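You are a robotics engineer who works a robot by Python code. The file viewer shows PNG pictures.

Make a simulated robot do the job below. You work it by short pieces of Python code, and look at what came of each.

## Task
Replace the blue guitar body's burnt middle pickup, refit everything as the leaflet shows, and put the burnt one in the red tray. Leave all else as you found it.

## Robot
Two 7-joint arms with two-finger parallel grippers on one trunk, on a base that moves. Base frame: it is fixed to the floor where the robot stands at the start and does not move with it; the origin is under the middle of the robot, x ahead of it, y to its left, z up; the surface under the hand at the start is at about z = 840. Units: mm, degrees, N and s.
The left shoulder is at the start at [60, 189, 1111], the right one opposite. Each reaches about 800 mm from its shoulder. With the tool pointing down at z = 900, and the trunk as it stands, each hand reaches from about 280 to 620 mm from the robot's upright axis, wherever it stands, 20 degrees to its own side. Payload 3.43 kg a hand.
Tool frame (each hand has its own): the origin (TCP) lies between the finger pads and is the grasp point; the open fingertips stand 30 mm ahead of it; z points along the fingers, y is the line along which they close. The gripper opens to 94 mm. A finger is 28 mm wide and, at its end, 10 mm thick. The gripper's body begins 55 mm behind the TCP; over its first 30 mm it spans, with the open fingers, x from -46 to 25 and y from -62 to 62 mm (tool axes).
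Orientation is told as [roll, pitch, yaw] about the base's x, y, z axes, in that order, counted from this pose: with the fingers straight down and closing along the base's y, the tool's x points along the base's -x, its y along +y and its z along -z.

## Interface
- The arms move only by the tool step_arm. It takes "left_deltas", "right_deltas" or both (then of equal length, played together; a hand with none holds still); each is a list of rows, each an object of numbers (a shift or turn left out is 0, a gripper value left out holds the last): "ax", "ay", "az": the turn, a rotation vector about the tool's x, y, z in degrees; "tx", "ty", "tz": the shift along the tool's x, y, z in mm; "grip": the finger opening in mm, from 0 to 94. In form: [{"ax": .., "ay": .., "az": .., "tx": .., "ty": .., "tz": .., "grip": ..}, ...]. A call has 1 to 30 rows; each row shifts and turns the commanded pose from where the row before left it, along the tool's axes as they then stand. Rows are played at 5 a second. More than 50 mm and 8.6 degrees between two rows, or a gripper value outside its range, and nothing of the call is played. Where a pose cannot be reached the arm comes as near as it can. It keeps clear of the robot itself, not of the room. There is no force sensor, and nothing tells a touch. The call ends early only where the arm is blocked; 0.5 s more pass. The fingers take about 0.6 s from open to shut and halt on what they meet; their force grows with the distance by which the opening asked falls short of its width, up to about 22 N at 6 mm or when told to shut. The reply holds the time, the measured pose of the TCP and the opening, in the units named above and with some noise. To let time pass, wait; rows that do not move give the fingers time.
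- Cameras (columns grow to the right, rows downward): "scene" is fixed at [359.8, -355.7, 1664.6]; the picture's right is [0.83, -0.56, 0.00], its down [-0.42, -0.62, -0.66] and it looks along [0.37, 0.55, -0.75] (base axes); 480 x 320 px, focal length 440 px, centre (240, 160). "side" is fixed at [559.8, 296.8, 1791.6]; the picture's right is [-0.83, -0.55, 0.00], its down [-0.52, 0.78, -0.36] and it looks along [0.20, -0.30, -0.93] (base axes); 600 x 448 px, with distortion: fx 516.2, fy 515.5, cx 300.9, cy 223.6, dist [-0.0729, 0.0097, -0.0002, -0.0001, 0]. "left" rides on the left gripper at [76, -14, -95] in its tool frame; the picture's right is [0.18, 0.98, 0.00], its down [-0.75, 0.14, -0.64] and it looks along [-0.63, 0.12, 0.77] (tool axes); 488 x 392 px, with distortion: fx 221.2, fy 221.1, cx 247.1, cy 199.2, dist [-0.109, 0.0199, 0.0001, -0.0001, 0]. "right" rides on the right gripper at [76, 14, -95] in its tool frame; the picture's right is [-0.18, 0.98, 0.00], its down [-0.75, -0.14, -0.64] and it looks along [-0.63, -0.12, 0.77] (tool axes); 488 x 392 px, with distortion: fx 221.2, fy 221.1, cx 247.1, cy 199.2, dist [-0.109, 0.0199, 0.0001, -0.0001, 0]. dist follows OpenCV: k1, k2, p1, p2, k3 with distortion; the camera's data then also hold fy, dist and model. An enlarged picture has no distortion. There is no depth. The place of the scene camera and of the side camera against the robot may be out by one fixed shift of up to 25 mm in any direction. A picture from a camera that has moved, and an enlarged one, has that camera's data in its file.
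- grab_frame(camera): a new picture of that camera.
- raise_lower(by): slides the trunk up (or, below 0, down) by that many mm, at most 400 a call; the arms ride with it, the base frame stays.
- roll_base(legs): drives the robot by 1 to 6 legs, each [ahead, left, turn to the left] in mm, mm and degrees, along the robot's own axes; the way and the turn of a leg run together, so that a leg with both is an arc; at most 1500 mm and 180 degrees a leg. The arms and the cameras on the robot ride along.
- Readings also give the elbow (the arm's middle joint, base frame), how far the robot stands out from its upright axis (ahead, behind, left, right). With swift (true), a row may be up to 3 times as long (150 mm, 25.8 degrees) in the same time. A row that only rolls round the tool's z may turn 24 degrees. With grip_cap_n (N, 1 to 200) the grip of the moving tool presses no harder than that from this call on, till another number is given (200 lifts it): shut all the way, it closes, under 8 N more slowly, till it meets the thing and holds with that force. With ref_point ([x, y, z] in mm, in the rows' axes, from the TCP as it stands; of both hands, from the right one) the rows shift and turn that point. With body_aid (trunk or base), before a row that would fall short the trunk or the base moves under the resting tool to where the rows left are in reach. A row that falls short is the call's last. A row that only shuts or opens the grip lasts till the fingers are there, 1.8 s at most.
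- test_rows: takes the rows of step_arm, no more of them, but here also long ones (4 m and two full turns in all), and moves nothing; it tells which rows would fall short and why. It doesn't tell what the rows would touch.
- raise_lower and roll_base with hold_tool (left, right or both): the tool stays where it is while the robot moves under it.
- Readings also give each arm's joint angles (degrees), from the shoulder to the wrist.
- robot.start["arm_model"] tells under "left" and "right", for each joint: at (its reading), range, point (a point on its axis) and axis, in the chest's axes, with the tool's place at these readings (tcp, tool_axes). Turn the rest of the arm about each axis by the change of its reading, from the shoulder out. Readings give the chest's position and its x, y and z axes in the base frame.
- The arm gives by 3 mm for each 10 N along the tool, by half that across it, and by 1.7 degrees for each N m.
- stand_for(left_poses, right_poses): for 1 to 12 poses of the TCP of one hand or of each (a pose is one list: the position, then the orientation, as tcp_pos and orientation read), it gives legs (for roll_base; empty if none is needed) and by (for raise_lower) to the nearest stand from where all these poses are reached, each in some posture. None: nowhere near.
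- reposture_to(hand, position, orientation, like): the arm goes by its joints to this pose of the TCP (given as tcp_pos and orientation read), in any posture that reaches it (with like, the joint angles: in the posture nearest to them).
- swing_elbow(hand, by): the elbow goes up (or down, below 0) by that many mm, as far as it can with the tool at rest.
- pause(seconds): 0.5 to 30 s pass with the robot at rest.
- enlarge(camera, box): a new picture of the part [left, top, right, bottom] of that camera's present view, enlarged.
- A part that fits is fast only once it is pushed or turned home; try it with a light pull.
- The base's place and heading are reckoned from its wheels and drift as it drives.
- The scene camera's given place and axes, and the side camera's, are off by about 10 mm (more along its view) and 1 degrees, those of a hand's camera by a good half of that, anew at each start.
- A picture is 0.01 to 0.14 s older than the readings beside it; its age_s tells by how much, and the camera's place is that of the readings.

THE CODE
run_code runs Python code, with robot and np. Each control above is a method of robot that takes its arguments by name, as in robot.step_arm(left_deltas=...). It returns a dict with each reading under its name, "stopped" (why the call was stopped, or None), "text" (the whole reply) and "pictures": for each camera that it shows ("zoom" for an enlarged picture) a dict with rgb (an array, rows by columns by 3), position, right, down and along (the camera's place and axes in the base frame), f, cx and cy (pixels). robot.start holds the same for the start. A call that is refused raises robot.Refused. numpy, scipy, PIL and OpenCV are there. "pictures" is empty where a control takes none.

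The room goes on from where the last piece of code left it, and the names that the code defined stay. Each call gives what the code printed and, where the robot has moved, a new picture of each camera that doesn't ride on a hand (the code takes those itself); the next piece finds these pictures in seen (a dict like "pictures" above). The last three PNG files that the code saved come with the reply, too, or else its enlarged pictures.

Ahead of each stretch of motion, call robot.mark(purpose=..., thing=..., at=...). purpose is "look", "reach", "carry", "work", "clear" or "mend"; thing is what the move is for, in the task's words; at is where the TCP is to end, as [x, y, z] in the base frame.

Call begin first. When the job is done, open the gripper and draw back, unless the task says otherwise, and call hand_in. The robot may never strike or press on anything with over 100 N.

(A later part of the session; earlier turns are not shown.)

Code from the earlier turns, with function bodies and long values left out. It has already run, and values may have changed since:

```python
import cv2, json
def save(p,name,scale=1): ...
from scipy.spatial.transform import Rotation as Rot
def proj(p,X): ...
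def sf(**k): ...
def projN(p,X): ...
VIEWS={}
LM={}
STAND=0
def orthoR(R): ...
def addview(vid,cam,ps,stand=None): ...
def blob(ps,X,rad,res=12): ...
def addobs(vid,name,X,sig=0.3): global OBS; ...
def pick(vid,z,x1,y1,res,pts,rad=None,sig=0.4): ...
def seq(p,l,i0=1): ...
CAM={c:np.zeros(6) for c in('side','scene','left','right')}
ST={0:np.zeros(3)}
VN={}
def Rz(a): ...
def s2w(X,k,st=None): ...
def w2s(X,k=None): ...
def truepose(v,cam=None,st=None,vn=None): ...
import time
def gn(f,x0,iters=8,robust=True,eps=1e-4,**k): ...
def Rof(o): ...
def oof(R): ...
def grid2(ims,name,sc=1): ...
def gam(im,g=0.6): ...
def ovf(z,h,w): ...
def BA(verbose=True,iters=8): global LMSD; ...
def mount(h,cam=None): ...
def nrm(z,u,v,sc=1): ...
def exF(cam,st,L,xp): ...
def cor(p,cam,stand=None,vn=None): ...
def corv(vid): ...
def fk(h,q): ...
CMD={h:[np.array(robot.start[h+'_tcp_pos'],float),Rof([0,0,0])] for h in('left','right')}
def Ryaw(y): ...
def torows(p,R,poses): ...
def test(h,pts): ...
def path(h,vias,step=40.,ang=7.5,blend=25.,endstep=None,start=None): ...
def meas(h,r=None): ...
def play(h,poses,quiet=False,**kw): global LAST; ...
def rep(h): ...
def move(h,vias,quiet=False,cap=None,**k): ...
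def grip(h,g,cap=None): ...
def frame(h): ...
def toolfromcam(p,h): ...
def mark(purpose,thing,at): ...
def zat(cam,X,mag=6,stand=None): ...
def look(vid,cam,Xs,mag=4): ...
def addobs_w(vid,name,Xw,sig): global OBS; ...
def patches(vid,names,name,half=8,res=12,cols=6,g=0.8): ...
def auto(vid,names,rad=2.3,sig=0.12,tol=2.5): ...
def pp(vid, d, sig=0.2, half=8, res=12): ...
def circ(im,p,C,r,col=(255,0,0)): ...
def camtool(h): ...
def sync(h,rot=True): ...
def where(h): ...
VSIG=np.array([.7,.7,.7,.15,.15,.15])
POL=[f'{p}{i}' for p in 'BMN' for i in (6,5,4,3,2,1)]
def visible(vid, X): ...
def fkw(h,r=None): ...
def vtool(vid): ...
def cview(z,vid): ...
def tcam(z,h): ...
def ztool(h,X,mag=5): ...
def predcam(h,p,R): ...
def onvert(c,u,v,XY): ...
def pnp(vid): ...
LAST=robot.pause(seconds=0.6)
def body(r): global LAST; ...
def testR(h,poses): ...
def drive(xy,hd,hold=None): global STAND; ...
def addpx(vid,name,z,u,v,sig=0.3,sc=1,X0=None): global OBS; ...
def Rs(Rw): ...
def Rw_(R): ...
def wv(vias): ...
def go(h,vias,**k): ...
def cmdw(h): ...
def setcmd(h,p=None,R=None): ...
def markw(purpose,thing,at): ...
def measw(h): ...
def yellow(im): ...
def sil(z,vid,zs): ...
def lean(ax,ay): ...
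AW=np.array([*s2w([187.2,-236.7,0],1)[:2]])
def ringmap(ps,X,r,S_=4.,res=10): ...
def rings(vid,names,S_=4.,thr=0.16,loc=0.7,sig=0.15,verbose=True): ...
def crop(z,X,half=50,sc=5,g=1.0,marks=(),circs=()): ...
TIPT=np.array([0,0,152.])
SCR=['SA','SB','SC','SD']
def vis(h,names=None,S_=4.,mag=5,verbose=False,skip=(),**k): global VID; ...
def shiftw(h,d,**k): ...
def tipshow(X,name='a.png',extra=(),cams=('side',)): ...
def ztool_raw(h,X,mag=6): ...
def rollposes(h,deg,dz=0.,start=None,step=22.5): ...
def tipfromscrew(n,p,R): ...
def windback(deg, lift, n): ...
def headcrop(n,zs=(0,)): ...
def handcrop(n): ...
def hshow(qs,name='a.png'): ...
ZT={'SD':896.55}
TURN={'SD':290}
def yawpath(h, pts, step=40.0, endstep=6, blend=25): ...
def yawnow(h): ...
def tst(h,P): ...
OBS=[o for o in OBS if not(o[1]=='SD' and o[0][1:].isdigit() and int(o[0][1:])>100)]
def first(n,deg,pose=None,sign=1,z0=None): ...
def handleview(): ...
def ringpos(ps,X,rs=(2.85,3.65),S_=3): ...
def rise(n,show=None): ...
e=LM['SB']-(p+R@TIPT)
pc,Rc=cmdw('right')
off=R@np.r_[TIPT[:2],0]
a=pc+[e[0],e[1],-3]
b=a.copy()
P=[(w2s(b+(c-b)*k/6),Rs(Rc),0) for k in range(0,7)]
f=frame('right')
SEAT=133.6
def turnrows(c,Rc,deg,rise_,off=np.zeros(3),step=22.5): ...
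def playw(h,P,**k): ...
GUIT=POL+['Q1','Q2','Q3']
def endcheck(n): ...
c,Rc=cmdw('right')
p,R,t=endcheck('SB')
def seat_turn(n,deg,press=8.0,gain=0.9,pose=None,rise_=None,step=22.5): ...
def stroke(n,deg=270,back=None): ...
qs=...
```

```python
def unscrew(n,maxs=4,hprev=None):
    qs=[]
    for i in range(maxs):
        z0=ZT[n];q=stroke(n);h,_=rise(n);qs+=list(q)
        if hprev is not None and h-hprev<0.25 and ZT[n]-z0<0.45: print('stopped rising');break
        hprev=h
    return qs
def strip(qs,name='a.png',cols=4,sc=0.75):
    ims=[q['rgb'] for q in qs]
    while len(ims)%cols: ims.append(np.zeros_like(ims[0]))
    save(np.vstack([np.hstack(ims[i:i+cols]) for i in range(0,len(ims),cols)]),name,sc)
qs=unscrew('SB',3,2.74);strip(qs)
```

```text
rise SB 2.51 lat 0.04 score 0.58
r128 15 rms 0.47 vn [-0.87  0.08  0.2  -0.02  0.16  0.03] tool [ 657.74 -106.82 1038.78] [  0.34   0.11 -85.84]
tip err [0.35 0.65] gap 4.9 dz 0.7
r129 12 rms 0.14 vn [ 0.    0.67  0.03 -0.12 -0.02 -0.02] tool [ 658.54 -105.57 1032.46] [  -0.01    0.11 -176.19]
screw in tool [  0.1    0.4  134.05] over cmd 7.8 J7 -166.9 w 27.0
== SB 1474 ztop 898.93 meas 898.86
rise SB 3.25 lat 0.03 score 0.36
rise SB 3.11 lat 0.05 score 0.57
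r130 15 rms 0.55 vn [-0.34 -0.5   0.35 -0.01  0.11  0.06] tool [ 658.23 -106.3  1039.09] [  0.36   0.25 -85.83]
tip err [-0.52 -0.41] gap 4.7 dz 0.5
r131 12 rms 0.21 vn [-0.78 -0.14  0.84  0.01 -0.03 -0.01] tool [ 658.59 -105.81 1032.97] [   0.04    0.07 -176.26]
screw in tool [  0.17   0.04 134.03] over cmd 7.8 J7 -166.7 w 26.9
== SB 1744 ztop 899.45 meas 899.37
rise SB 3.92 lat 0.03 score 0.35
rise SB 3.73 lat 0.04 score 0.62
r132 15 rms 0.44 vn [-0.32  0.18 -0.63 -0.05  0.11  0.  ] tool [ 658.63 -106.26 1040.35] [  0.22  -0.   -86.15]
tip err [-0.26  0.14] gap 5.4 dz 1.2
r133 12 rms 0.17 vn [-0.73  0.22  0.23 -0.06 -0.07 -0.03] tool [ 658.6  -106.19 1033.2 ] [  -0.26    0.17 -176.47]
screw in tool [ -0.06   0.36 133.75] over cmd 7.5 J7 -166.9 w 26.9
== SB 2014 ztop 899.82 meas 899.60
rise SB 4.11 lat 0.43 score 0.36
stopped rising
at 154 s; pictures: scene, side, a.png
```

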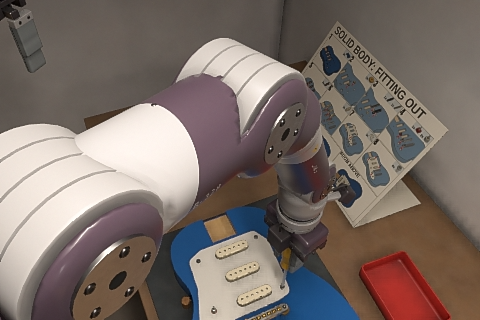

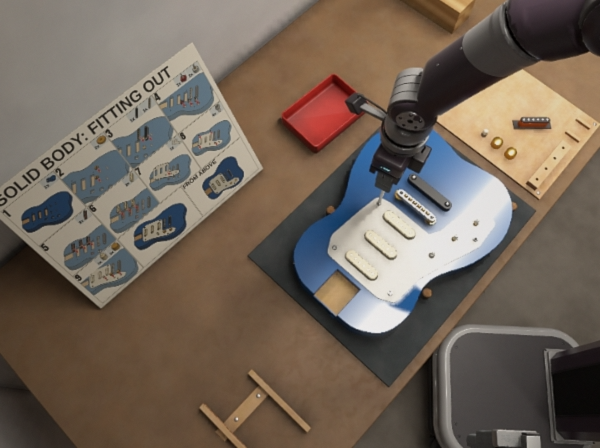

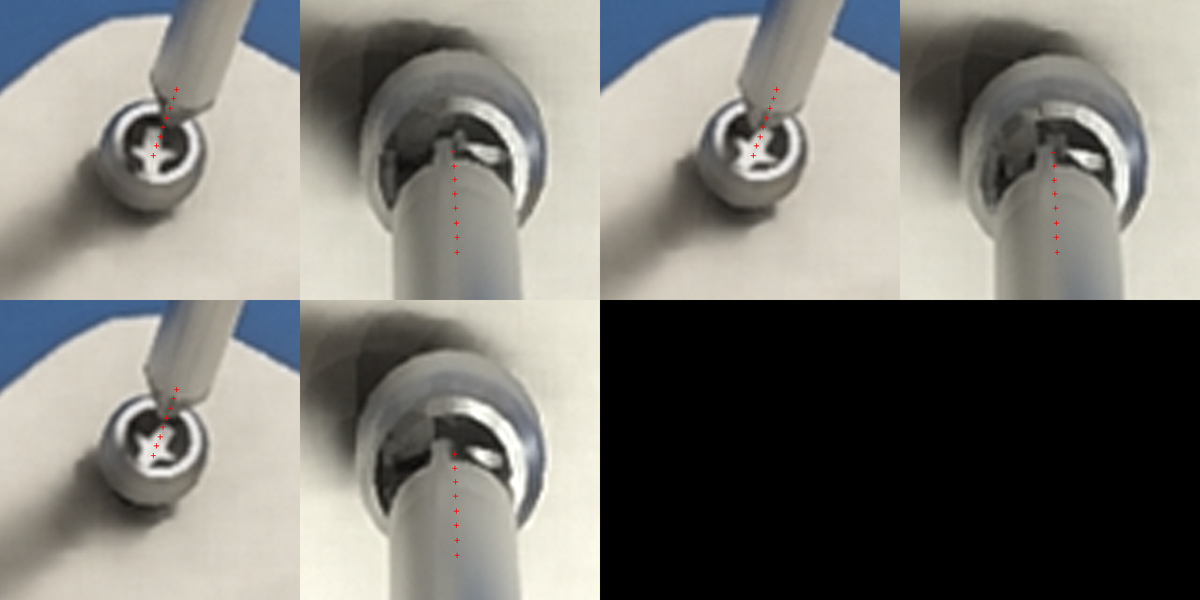

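```python
markw('work','pickguard screw',[*LM['SB'][:2],1058])
shiftw('right',[0,0,33],step=8,endstep=8)
p,R=vis('right',GUIT);rise('SB')
def widecrops(n,dz=8,cams=('side','scene')):
    X=LM[n];mk_=[X+[0,0,k] for k in range(0,30,2)];o=[]
    for c in cams: o.append(crop(cor(zat(c,X,6),c),X+[0,0,dz],half=50,sc=4,marks=mk_))
    o.append(crop(cview(ztool_raw('right',TIPT),VID),X+[0,0,dz],half=50,sc=4,marks=mk_));return o
hshow(widecrops('SB',14))
```

```text
t 155.3 right pos [ 662.7 -115.9 1059.6] err [-0.25 -0.11  0.95] ori [-0.2, 0.1, -177.6] cmd [   0.      0.   -177.23] w 26.9 q [13.2, 55.2, 25.0, 71.8, 0.5, 27.7, -167.2]
r134 14 rms 0.31 vn [-0.59  0.18  0.78 -0.01 -0.06  0.01] tool [ 658.23 -106.36 1059.87] [  -0.27    0.16 -176.41]
rise SB 3.89 lat -0.00 score 0.88
at 155 s; pictures: scene, side, a.png
```

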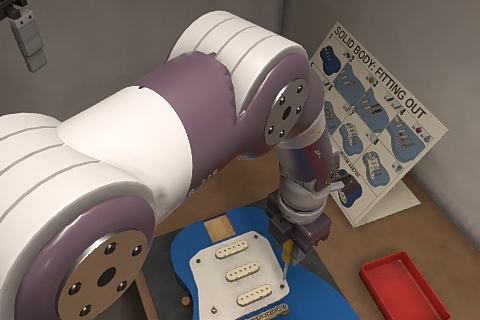

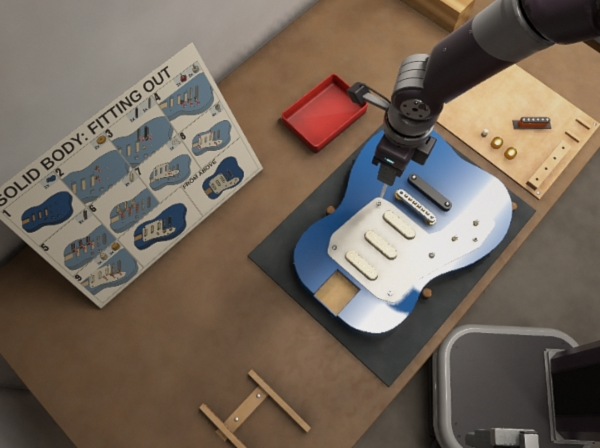

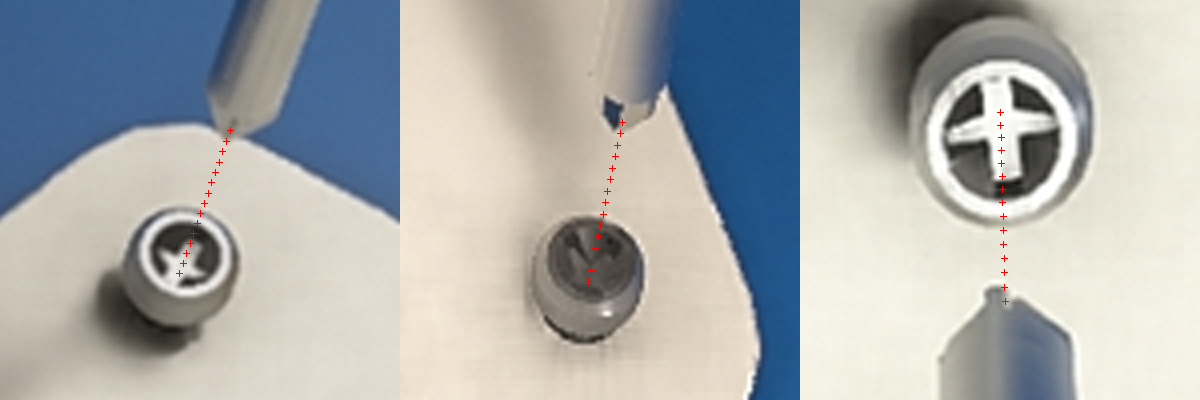

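```python
def tonext(n,y0,y1,z0,via=None):
    X=np.r_[LM[n][:2],z0];p0=cmdw('right')[0];H=X+[0,0,SEAT+8]
    markw('reach','pickguard screw',H)
    top=max(p0[2],1056);v1=p0+(H-p0)*0.12;v1[2]=top;v2=p0+(H-p0)*0.9;v2[2]=top
    P=yawpath('right',[y0,(v1,y0+(y1-y0)*0.12),(v2,y0+(y1-y0)*0.88),(H,y1)],blend=12)
    if not tst('right',P): raise RuntimeError('reach')
    play('right',P,swift=True);ZT[n]=z0
    markw('work','pickguard screw',X+[0,0,SEAT])
def firststroke(n,deg,press=8.5):
    TURN[n]=TURN.get(n,0);p,R=seat_turn(n,deg,press=press);ZT[n]=0.5*(ZT[n]+0.8*deg/360)+0.5*(p[2]-SEAT)
    print('==',n,TURN[n],'ztop %.2f meas %.2f'%(ZT[n],p[2]-SEAT));rise(n);return [headcrop(n),handcrop(n)]
TIPT[:2]=[0,0]
tonext('SA',183.8,-100,895.9)
qs=firststroke('SA',293)
qs+=unscrew('SA',2);strip(qs)
```

```text
14 every row is in reach
t 158.7 right pos [ 687.9    3.3 1036.5] err [-0.49 -0.61 -1.  ] ori [0.3, 0.3, -101.1] cmd [   0.      0.   -101.23] w 26.9 q [1.1, 73.0, 14.9, 50.2, 0.1, 41.4, 128.7]
r135 11 rms 0.71 vn [-0.86  0.1   0.3   0.11  0.04 -0.05] tool [ 681.31   13.77 1037.9 ] [  0.24   0.44 -99.8 ]
tip err [ 0.51 -0.16] gap 6.5 dz 0.4
r136 7 rms 0.47 vn [ 0.6   0.13  0.22 -0.01  0.1   0.06] tool [ 683.32   15.21 1030.21] [   0.17   -0.17 -167.47]
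screw in tool [ -0.5    0.11 134.31] over cmd 8.6 J7 -163.9 w 27.1
== SA 293 ztop 896.58 meas 896.61
rise SA 0.99 lat 0.13 score 0.29
rise SA 0.87 lat 0.13 score 0.50
r137 16 rms 0.79 vn [-0.57 -0.68  0.27 -0.03  0.13 -0.07] tool [ 681.13   13.92 1035.1 ] [  0.22  -0.08 -77.12]
tip err [0.65 1.12] gap 3.0 dz -0.5
r138 7 rms 0.33 vn [-0.63 -0.35 -0.24 -0.01 -0.06 -0.05] tool [ 682.34   14.71 1030.89] [   0.12    0.18 -167.54]
screw in tool [ -0.24  -0.06 134.31] over cmd 8.1 J7 -163.4 w 27.1
== SA 563 ztop 897.24 meas 897.29
rise SA 1.59 lat 0.12 score 0.32
rise SA 1.51 lat 0.13 score 0.55
r139 18 rms 0.74 vn [-1.01  0.    0.16 -0.01  0.14 -0.18] tool [ 681.2    14.18 1037.31] [  0.2   -0.06 -77.08]
tip err [0.86 0.63] gap 4.6 dz 0.5
r140 7 rms 0.48 vn [0.25 0.2  0.35 0.03 0.02 0.  ] tool [ 683.18   14.66 1031.23] [  -0.12   -0.18 -167.5 ]
screw in tool [ -0.22   0.28 133.99] over cmd 7.8 J7 -163.9 w 27.0
== SA 833 ztop 897.73 meas 897.63
rise SA 2.18 lat 0.14 score 0.33
at 176 s; pictures: scene, side, a.png
```

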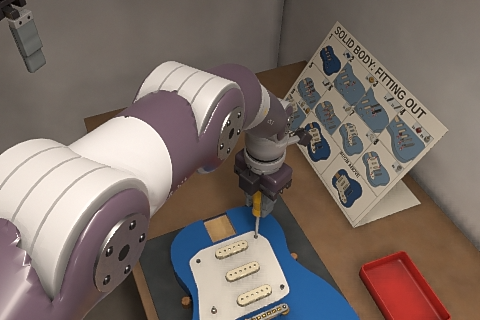

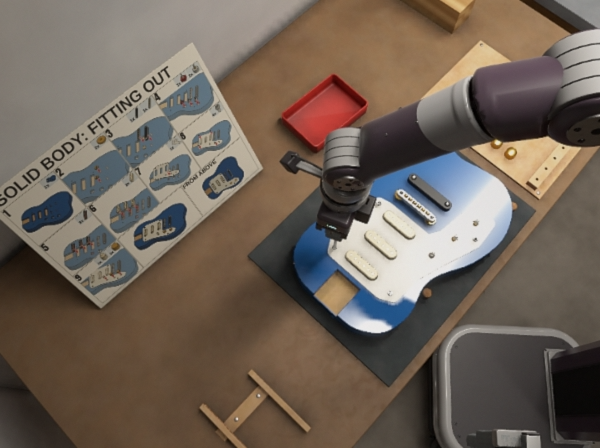

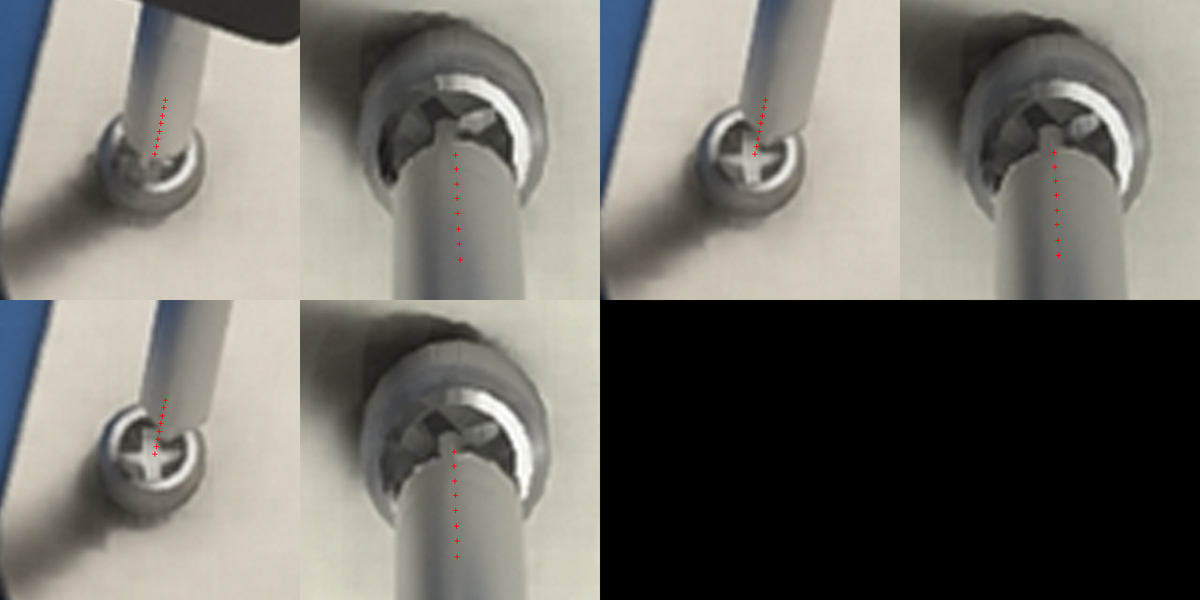

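```python
import io,contextlib
def quiet(f,*a,keep=('==','rise','stopped','short','drop'),**k):
    b=io.StringIO()
    try:
        with contextlib.redirect_stdout(b): r=f(*a,**k)
    except Exception:
        print(b.getvalue()[-2500:]);raise
    for l in b.getvalue().split('\n'):
        if any(l.startswith(s) for s in keep): print(l)
    return r
qs=quiet(unscrew,'SA',4,2.18);strip(qs)
```

```text
rise SA 2.07 lat 0.13 score 0.61
== SA 1103 ztop 898.45 meas 898.57
rise SA 2.78 lat 0.14 score 0.32
rise SA 2.71 lat 0.14 score 0.50
== SA 1373 ztop 898.85 meas 898.65
rise SA 3.41 lat 0.14 score 0.33
rise SA 3.30 lat 0.13 score 0.58
== SA 1643 ztop 899.31 meas 899.17
rise SA 3.98 lat 0.13 score 0.34
rise SA 3.88 lat 0.15 score 0.53
== SA 1913 ztop 899.96 meas 900.02
rise SA 4.79 lat 0.54 score 0.35
at 204 s; pictures: scene, side, a.png
```

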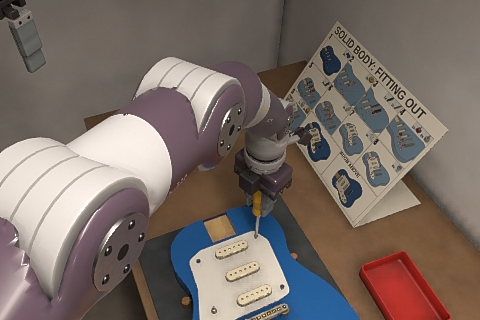

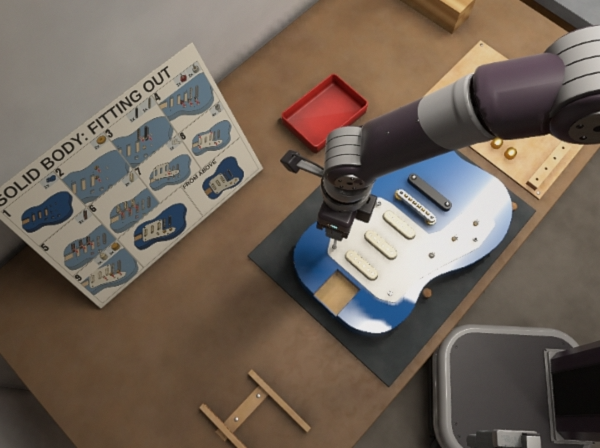

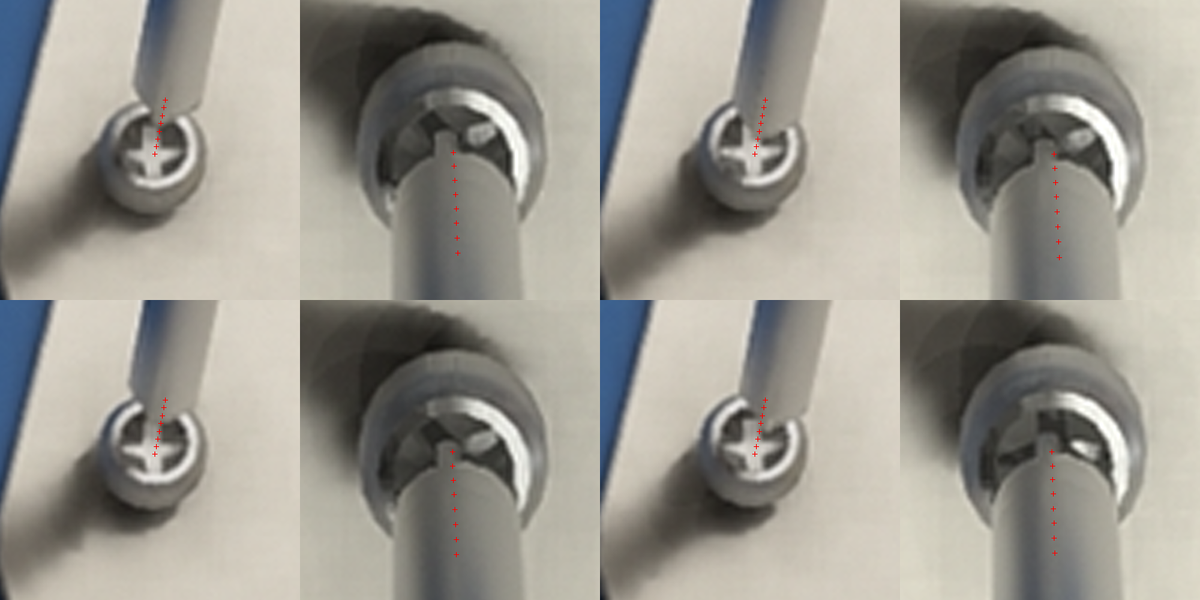

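```python
def liftoff(): shiftw('right',[0,0,17],step=9,endstep=9,quiet=True)
def tonext(n,y0,y1,z0):
    X=np.r_[LM[n][:2],z0];p0=cmdw('right')[0];H=X+[0,0,SEAT+8]
    markw('reach','pickguard screw',H)
    top=1056;v0=p0.copy();v0[2]=max(p0[2]+18,1046);v1=p0+(H-p0)*0.15;v1[2]=top;v2=p0+(H-p0)*0.9;v2[2]=top
    P=path('right',wv([(v0,y0)]),step=10,endstep=10)
    keep=[CMD['right'][0].copy(),CMD['right'][1].copy()];CMD['right']=[P[-1][0],P[-1][1]]
    P+=yawpath('right',[y0,(v1,y0+(y1-y0)*0.12),(v2,y0+(y1-y0)*0.88),(H,y1)],blend=12);CMD['right']=keep
    if not tst('right',P): raise RuntimeError('reach')
    play('right',P,swift=True);ZT[n]=z0
    markw('work','pickguard screw',X+[0,0,SEAT])
print(yawnow('right'))
tonext('SC',yawnow('right')+360,-110,895.9);rise('SA')
qs=quiet(firststroke,'SC',313)
qs+=quiet(unscrew,'SC',3);strip(qs)
```

```text
-167.0
18 every row is in reach
t 208.8 right pos [ 559.    23.6 1038.3] err [-0.35 -1.34  0.8 ] ori [0.2, 0.0, -111.3] cmd [   0.      0.   -111.23] w 26.9 q [-9.5, 54.0, 29.8, 74.4, -0.4, 21.6, 149.9]
rise SA 5.25 lat 0.42 score 0.97
== SC 313 ztop 896.38 meas 896.16
rise SC 0.46 lat 0.05 score 0.25
rise SC 0.43 lat 0.06 score 0.38
== SC 583 ztop 896.94 meas 896.91
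rise SC 1.37 lat 0.04 score 0.30
rise SC 0.96 lat 0.06 score 0.40
== SC 853 ztop 897.56 meas 897.59
rise SC 1.64 lat 0.05 score 0.33
rise SC 1.64 lat 0.07 score 0.38
== SC 1123 ztop 898.10 meas 898.04
rise SC 2.40 lat 0.05 score 0.32
at 234 s; pictures: scene, side, a.png
```

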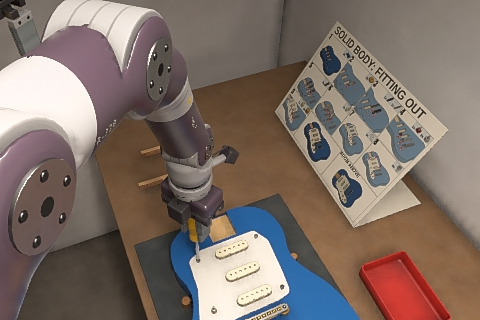

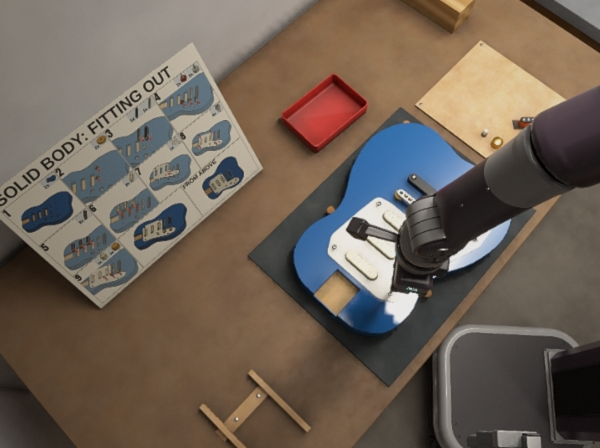

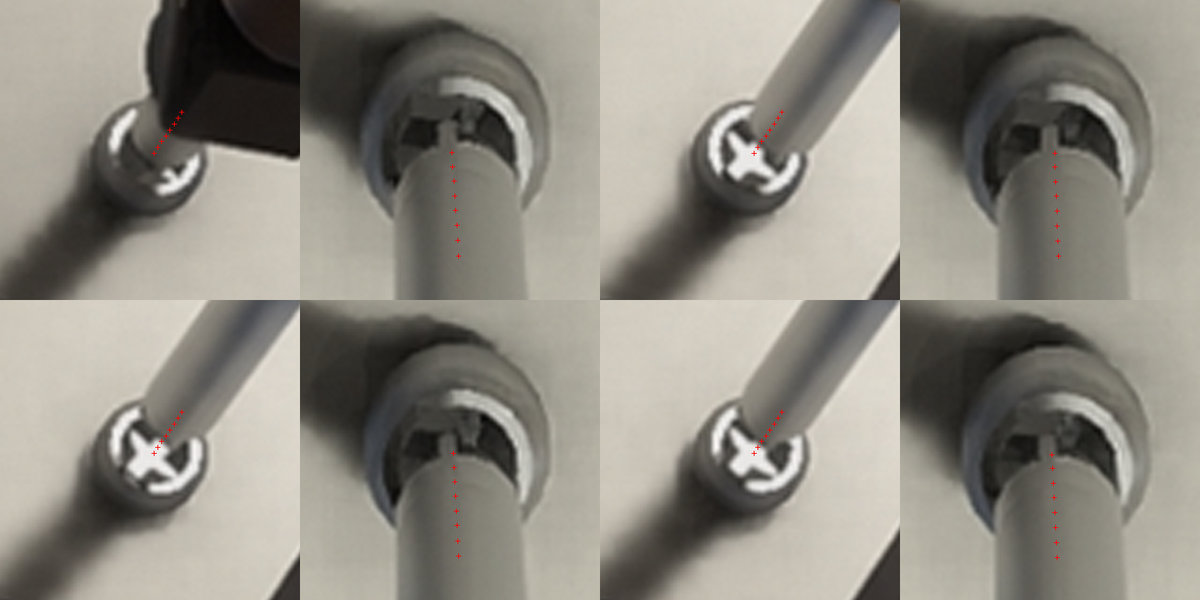

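```python
qs=quiet(unscrew,'SC',3,2.4);strip(qs)
```

```text
rise SC 2.12 lat 0.06 score 0.44
== SC 1393 ztop 898.66 meas 898.61
rise SC 2.95 lat 0.06 score 0.36
rise SC 2.70 lat 0.06 score 0.48
== SC 1663 ztop 899.31 meas 899.36
rise SC 3.45 lat 0.05 score 0.30
rise SC 3.25 lat 0.05 score 0.39
== SC 1933 ztop 899.66 meas 899.41
rise SC 3.15 lat 0.38 score 0.34
stopped rising
at 254 s; pictures: scene, side, a.png
```

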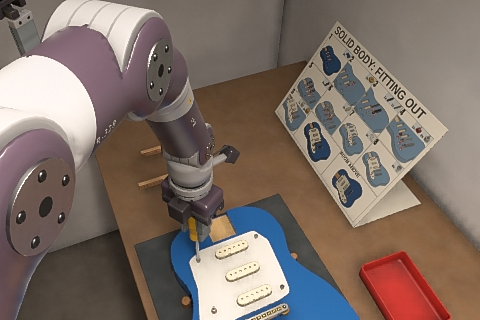

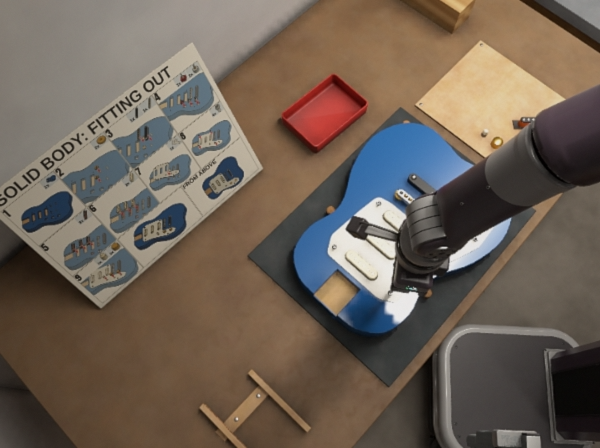

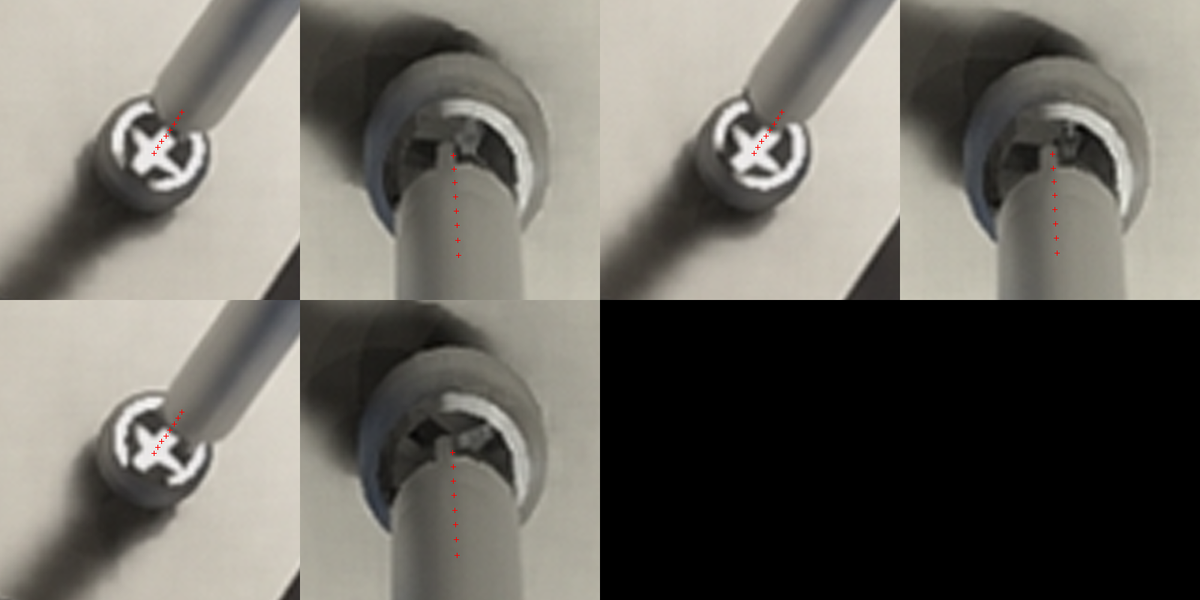

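```python
print(yawnow('right'))
tonext('SD',yawnow('right')+360,-140,897.9);rise('SC');rise('SD');TURN['SD']=950
qs=quiet(firststroke,'SD',325)
qs+=quiet(unscrew,'SD',2);strip(qs)
```

```text
-157.0
20 every row is in reach
t 258.8 right pos [ 473.6 -150.2 1040. ] err [-0.06 -0.49  0.5 ] ori [0.0, -0.2, -141.4] cmd [   0.      0.   -141.23] w 27.0 q [9.1, 26.4, 63.9, 89.8, 40.2, -0.1, 120.8]
rise SC 3.78 lat -0.14 score 0.76
rise SD 2.00 lat 0.10 score 0.71
== SD 1275 ztop 898.62 meas 898.63
rise SD 2.78 lat 0.11 score 0.31
rise SD 2.67 lat 0.09 score 0.50
== SD 1545 ztop 899.30 meas 899.37
rise SD 3.31 lat 0.12 score 0.33
rise SD 3.28 lat 0.11 score 0.57
== SD 1815 ztop 899.94 meas 899.98
rise SD 2.97 lat 0.10 score 0.34
at 277 s; pictures: scene, side, a.png
```

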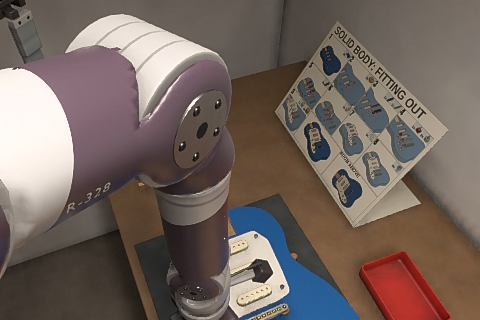

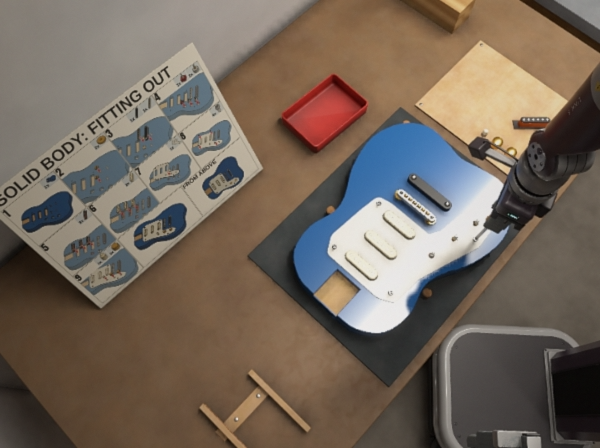

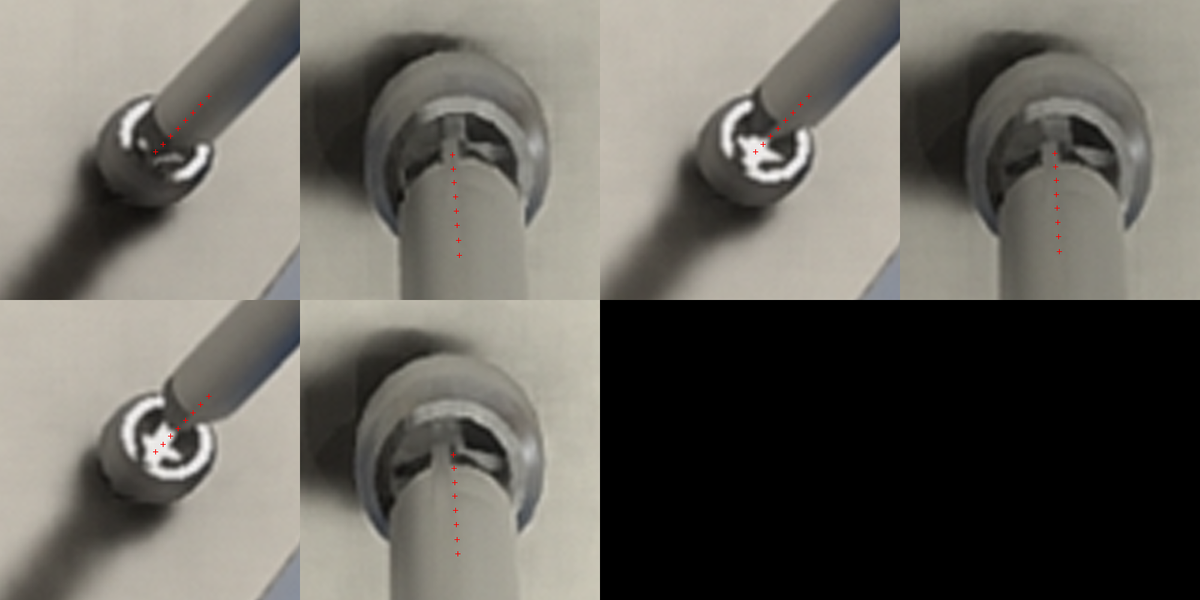

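```python
HYw=LM['HY'].copy();Wnow=s2w([*LAST['robot x, y, heading'][:2],0],STAND)[:2];print(AW,Wnow,yawnow('right'))
tgt=np.r_[HYw[:2]+Wnow-AW,1082]
markw('carry','screwdriver',[*HYw[:2],979.5])
y0=yawnow('right')+360;p0=cmdw('right')[0];v0=p0.copy();v0[2]=1052
P=path('right',wv([(v0,y0)]),step=10,endstep=10)
keep=[CMD['right'][0].copy(),CMD['right'][1].copy()];CMD['right']=[P[-1][0],P[-1][1]]
P+=yawpath('right',[y0,([490,-175,1075],y0-25),(tgt,-8.6)],endstep=12);CMD['right']=keep
if tst('right',P): play('right',P,swift=True)
for n in SCR: rise(n)
strip([headcrop(n) for n in SCR],'b.png')
drive(w2s([*AW,0])[:2],LAST['robot x, y, heading'][2])
za=zat('right',[740,-640,905],4);zy=zat('right',[787,-648,909],6)
addview('r200','right',[za,zy])
def showmarks(zs,names,cam,name='a.png',vid=None,g=1.0,sc=1.3):
    ims=[]
    for z in zs:
        c=cview(z,vid) if vid else cor(z,cam);im=gam(z['rgb'],g).copy()
        for n in names: cv2.drawMarker(im,tuple(np.int32(np.round(np.clip(proj(c,LM[n] if isinstance(n,str) else n),-1e4,1e4)))),(255,0,0),0,9,1)
        ims.append(im)
    grid2(ims,name,sc)
showmarks([za,zy],['BK1','BK2','BK3','BK4','HY'],'right')
```

```text
[ 188.55 -236.47] [  77.9  -105.59] -175.0
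17 every row is in reach
t 283.2 right pos [ 669.6 -526.8 1082.5] err [-1.1  -0.23  0.5 ] ori [0.3, -0.1, -10.0] cmd [ 0.    0.   -9.83] w 26.9 q [61.9, 85.7, -19.1, 70.4, 0.5, 42.9, -23.5]
rise SA 5.23 lat 0.47 score 0.98
rise SB 3.86 lat 0.07 score 0.91
rise SC 3.75 lat -0.13 score 0.76
rise SD 2.88 lat 0.13 score 0.83
leg [29.7, -168.8, 0.0]
t: 285.4
left_tcp_pos: [514.6, 131.7, 1331.5]
left_orientation: [0.2, 0.1, 28.6]
left_gripper_width: 94.1
left_joint angles: [-2.8, 6.1, 41.7, 76.2, 0.0, 56.1, 2.8]
left_elbow: [290.8, 29.3, 1658.3]
right_tcp_pos: [775.3, -662.4, 1084.1]
right_orientation: [0.2, -0.1, -10.1]
right_gripper_width: 26.9
right_joint angles: [61.8, 85.2, -19.0, 71.0, 0.4, 42.7, -23.3]
right_elbow: [596.1, -545.8, 1465.2]
trunk travel left (down, up): [-992.0, -2.0]
robot x, y, heading: [190.7, -234.3, 28.7]
stands out: [509.0, 238.0, 254.0, 710.0]
chest position: [190.7, -236.7, 1419.6]
chest axes: [[0.8779, 0.4789, -0.0016], [-0.4789, 0.8779, 0.0025], [0.0026, -0.0015, 1.0]]
t 285.4 left pos [ 514.6  131.7 1331.5] err [ 0.44 -3.04  0.3 ] ori [0.2, 0.1, 28.6] cmd [ 0.   0.  28.8] w 94.1 q [-2.8, 6.1, 41.7, 76.2, 0.0, 56.1, 2.8]
t 285.4 right pos [ 775.3 -662.4 1084.1] err [-2.58 -1.65  2.1 ] ori [0.2, -0.1, -10.1] cmd [  0.     0.   -10.13] w 26.9 q [61.8, 85.2, -19.0, 71.0, 0.4, 42.7, -23.3]
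at 285 s; pictures: scene, side, b.png, a.png
```

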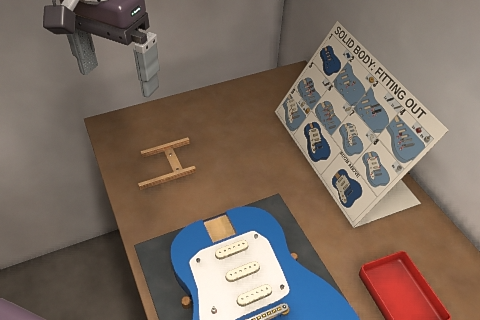

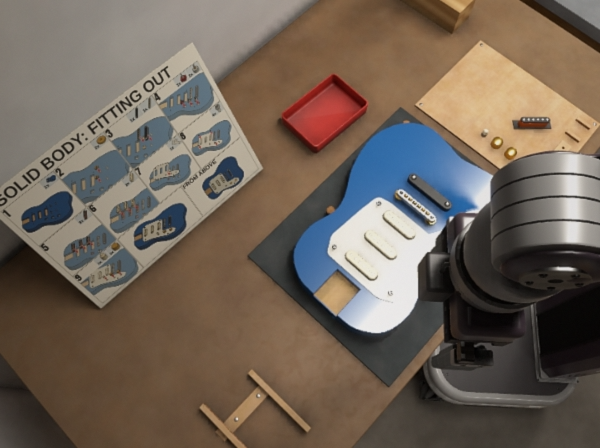

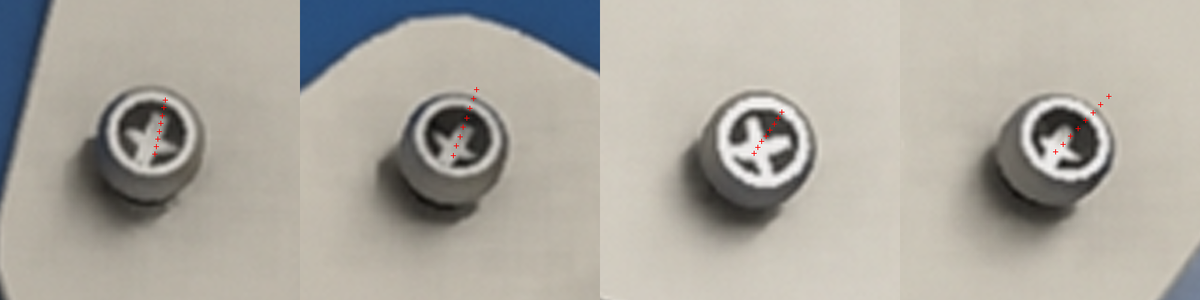

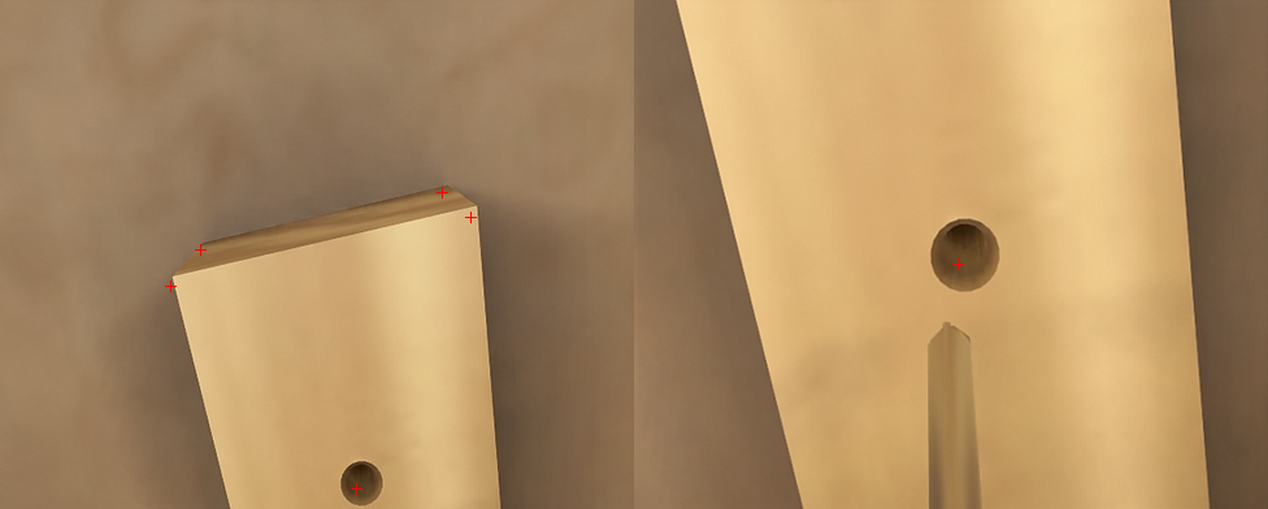

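```python
def reg(vids):
    if isinstance(vids,str): vids=[vids]
    k=STAND;D=[]
    for v in vids:
        ob=[o for o in OBS if o[0]==v and o[1] in LMSD];D.append((VIEWS[v],np.array([LM[o[1]] for o in ob]),np.array([o[2:] for o in ob])))
    s0=ST[k].copy()
    def f(x):
        st=dict(ST);st[k]=x[:3];r=[(x[:3]-s0)/[6,6,0.8]]
        for i,(V,P,a) in enumerate(D):
            vn=x[3+6*i:9+6*i];pos,R=truepose(V,st=st,vn=vn);c=(P-pos)@R.T
            r+=[((c[:,:2]/c[:,2:]-a[:,:2])/a[:,2:]).ravel(),vn/VSIG]
        return np.concatenate(r)
    s=gn(f,np.r_[s0,np.zeros(6*len(D))]);ST[k]=s.x[:3].copy()
    for i,v in enumerate(vids): VN[v]=s.x[3+6*i:9+6*i]
    print('stand',k,s0,'->',ST[k]);return vtool(vids[-1])
for n,uv in(('BK1',(477,207)),('BK2',(172,276)),('BK3',(447,186)),('BK4',(202,244))): addpx('r200',n,za,*uv,0.3,1.3)
addpx('r200','HY',zy,965-634.4,255,.15,1.3)
p,R=reg('r200');print(p,oof(R),cmdw('right')[0],TIPT)
tip=p+R@TIPT;print('tip-hole',tip-HYw)
pc,Rc=cmdw('right');e=HYw-tip;e[2]=0
go('right',[(pc+e+[0,0,-12],-8.6),(pc+e+[0,0,-(tip[2]-914)],-8.6)],step=12,endstep=5,blend=4)
zy=zat('right',[787,-648,909],6);save(zy,'a.png',1.5)
```

```text
stand 3 [-0.61 -0.01  1.23] -> [ 1.15 -2.06  1.23]
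[ 785.21 -650.38 1083.94] [ 0.35 -0.05 -8.89] [ 788.02 -650.14 1082.  ] [  0.     0.15 135.5 ]
tip-hole [-1.43 -2.33 39.12]
t 287.2 right pos [ 776.6 -660.  1051.1] err [-2.76 -1.55  3.54] ori [0.2, -0.1, -10.1] cmd [ 0.    0.   -9.83] w 26.9 q [61.6, 90.4, -17.9, 65.3, 0.4, 42.1, -23.2]
at 287 s; pictures: scene, side, a.png
```

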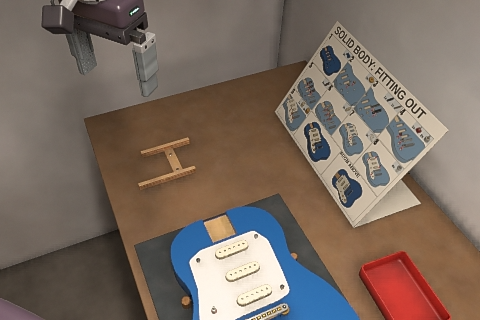

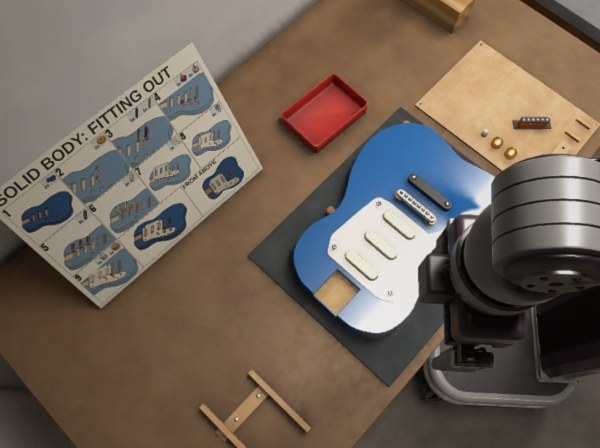

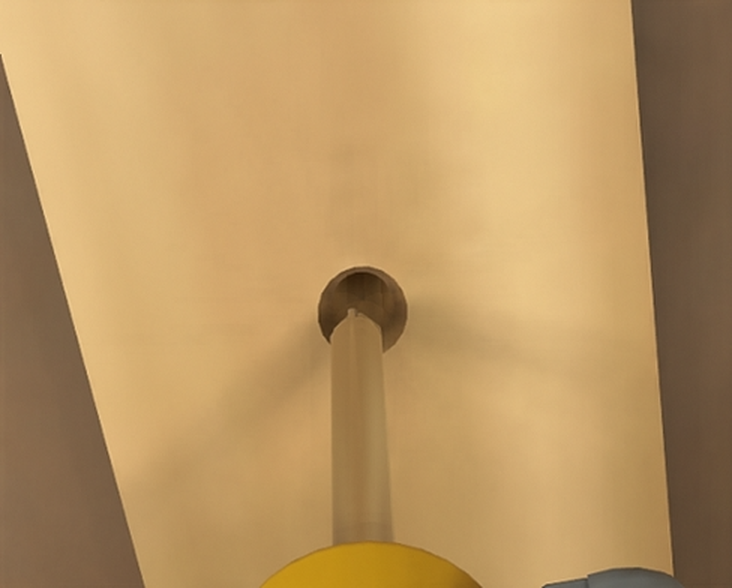

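```python
pc,Rc=cmdw('right')
go('right',[(pc+[0,0.7,-8],Rc),(pc+[0,0.7,-69.5],Rc)],step=18,endstep=3,blend=2)
z1=ztool('right',[0,0,50],3)
markw('clear','screwdriver',[*HYw[:2],1085])
grip('right',46)
z2=ztool('right',[0,0,50],3)
grid2([gam(z1['rgb'],.8),gam(z2['rgb'],.8)],'a.png',1.2)
```

```text
t 288.7 right pos [ 777.3 -658.5  981.9] err [-2.07 -0.75  3.84] ori [0.2, -0.2, -10.1] cmd [ 0.    0.   -9.83] w 26.9 q [61.5, 102.9, -16.3, 49.6, 0.5, 43.5, -23.1]
t 289.3 right pos [ 775.8 -657.   981.1] err [-3.57  0.75  3.04] ori [0.2, -0.2, -9.6] cmd [ 0.    0.   -9.83] w 46.1 q [61.4, 103.1, -16.3, 49.3, 0.5, 43.7, -23.5]
at 289 s; pictures: scene, side, a.png
```

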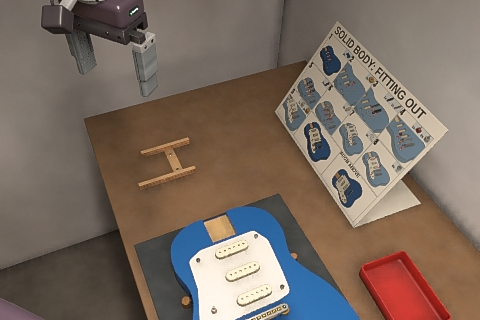

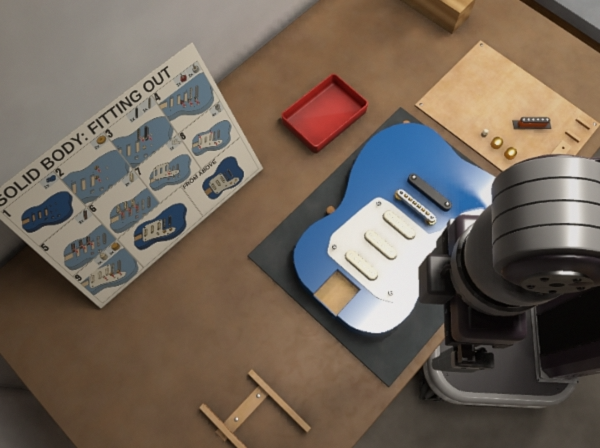

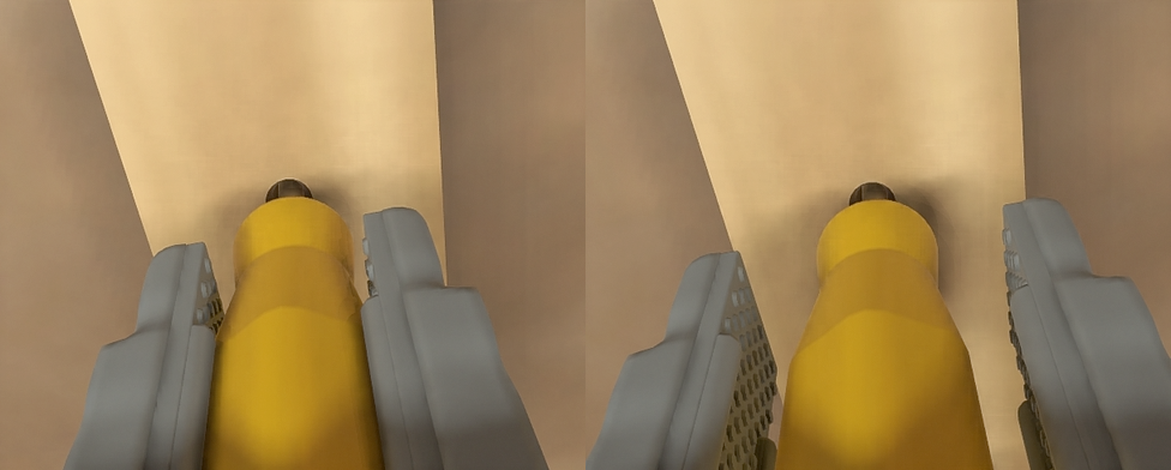

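```python
WP=np.array([145.5,-104.]);Anow=s2w([*LAST['robot x, y, heading'][:2],0],STAND)[:2]
sb=LM['SB'];markw('reach','pickguard screw',[sb[0],sb[1],924.2])
pc,Rc=cmdw('right')
go('right',[(pc+[0,0,105],-8.6,46),(np.r_[sb[:2]+Anow-WP,1112],-9,20)],blend=22)
drive(w2s([*WP,0])[:2],LAST['robot x, y, heading'][2]) if False else quiet(drive,w2s([*WP,0])[:2],LAST['robot x, y, heading'][2],keep=('t ','leg','robot x'))
quiet(body,robot.raise_lower(by=-150),keep=('chest pos',))
for h in CMD: CMD[h][0]=CMD[h][0]+[0,0,-150];rep(h)
def vnum(v): return int(v[1:]) if v[1:].isdigit() else -1
OBS=[o for o in OBS if not(100<vnum(o[0])<200 and o[1][0] in 'HP')]
keepv={o[0] for o in OBS if not(100<vnum(o[0])<200) or vnum(o[0])%2==0 or vnum(o[0])%7==0}
OBS=[o for o in OBS if o[0] in keepv]
t=time.time();BA(False,iters=4);print(time.time()-t,CAM,ST)
for n in('SA','SB','SC','SD','Q1','Q2','Q3','T1','T2','T3','G1','M1','H1','NL1','HY'): print(n,LM[n],LMSD[n])
```

```text
t 293.3 right pos [ 701.8 -247.4 1117.7] err [-2.06 -0.29  5.7 ] ori [0.0, 0.0, -10.0] cmd [  0.     0.   -10.23] w 19.7 q [10.0, 56.1, -1.9, 109.8, -0.1, 15.9, 28.7]
leg [25.9, 137.7, 0.0]
robot x, y, heading: [146.4, -103.1, 28.5]
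t 295.2 left pos [ 468.5  266.  1331.2] err [-2.75  1.29  0.  ] ori [0.1, 0.1, 28.6] cmd [ 0.   0.  28.6] w 94.1 q [-3.0, 5.9, 41.7, 76.4, 0.0, 56.0, 3.0]
t 295.2 right pos [ 657.4 -115.  1117.2] err [-2.21  2.8   5.2 ] ori [0.0, -0.2, -10.1] cmd [  0.     0.   -10.43] w 19.7 q [10.0, 55.9, -1.8, 110.0, 0.0, 15.5, 28.7]
chest position: [145.5, -103.2, 1269.8]
t 297.6 left pos [ 468.5  266.  1181.6] err [-2.75  1.29  0.4 ] ori [0.1, 0.1, 28.6] cmd [ 0.   0.  28.6] w 94.1 q [-3.0, 6.0, 41.6, 76.3, 0.0, 56.1, 3.0]
t 297.6 right pos [ 656.7 -115.4  967.5] err [-2.91  2.4   5.5 ] ori [0.1, -0.3, -10.1] cmd [  0.     0.   -10.43] w 19.7 q [10.0, 55.7, -1.5, 109.9, 0.0, 15.5, 28.7]
5.7927916049957275 {'side': array([-6.47, -4.98, -7.62,  0.07, -0.11,  0.04]), 'scene': array([  6.24, -13.65, -26.4 ,   0.44,   1.17,  -0.77]), 'left': array([ 2.11,  2.8 ,  4.6 , -0.85, -0.24, -0.24]), 'right': array([-3.61,  1.14,  2.18, -0.3 ,  0.07,  0.04])} {0: array([0., 0., 0.]), 1: array([ 0.78, -0.53,  1.12]), 2: array([-3.57, -2.59,  1.28]), 3: array([ 1.25, -2.56,  1.22]), 4: array([-0., -0.,  0.])}
SA [682.75  14.53 895.68] [0.39 0.37 0.8 ]
SB [ 659.06 -106.06  895.72] [0.33 0.33 0.79]
SC [553.08  32.81 895.78] [0.35 0.31 0.79]
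SD [ 471.04 -143.76  895.76] [0.29 0.26 0.8 ]
Q1 [ 503.82 -124.09  891.81] [0.29 0.26 0.79]
Q2 [ 484.99 -174.6   891.82] [0.29 0.27 0.79]
Q3 [524.94 -71.91 891.82] [0.3  0.27 0.79]
T1 [ 504.22 -124.57  906.29] [0.32 0.4  1.18]
T2 [ 484.77 -174.66  907.  ] [0.34 0.93 2.07]
T3 [524.98 -71.31 908.93] [0.33 0.3  0.94]
G1 [ 549.31 -106.72  891.5 ] [0.31 0.28 0.79]
M1 [639.77 -40.9  901.3 ] [0.33 0.32 0.79]
H1 [ 418.29 -350.89  858.56] [0.37 0.37 0.84]
NL1 [ 401.17 -332.64  845.21] [0.4  0.49 0.93]
HY [ 787.03 -647.71  908.98] [0.7  0.87 0.9 ]
at 298 s; pictures: scene, side
```

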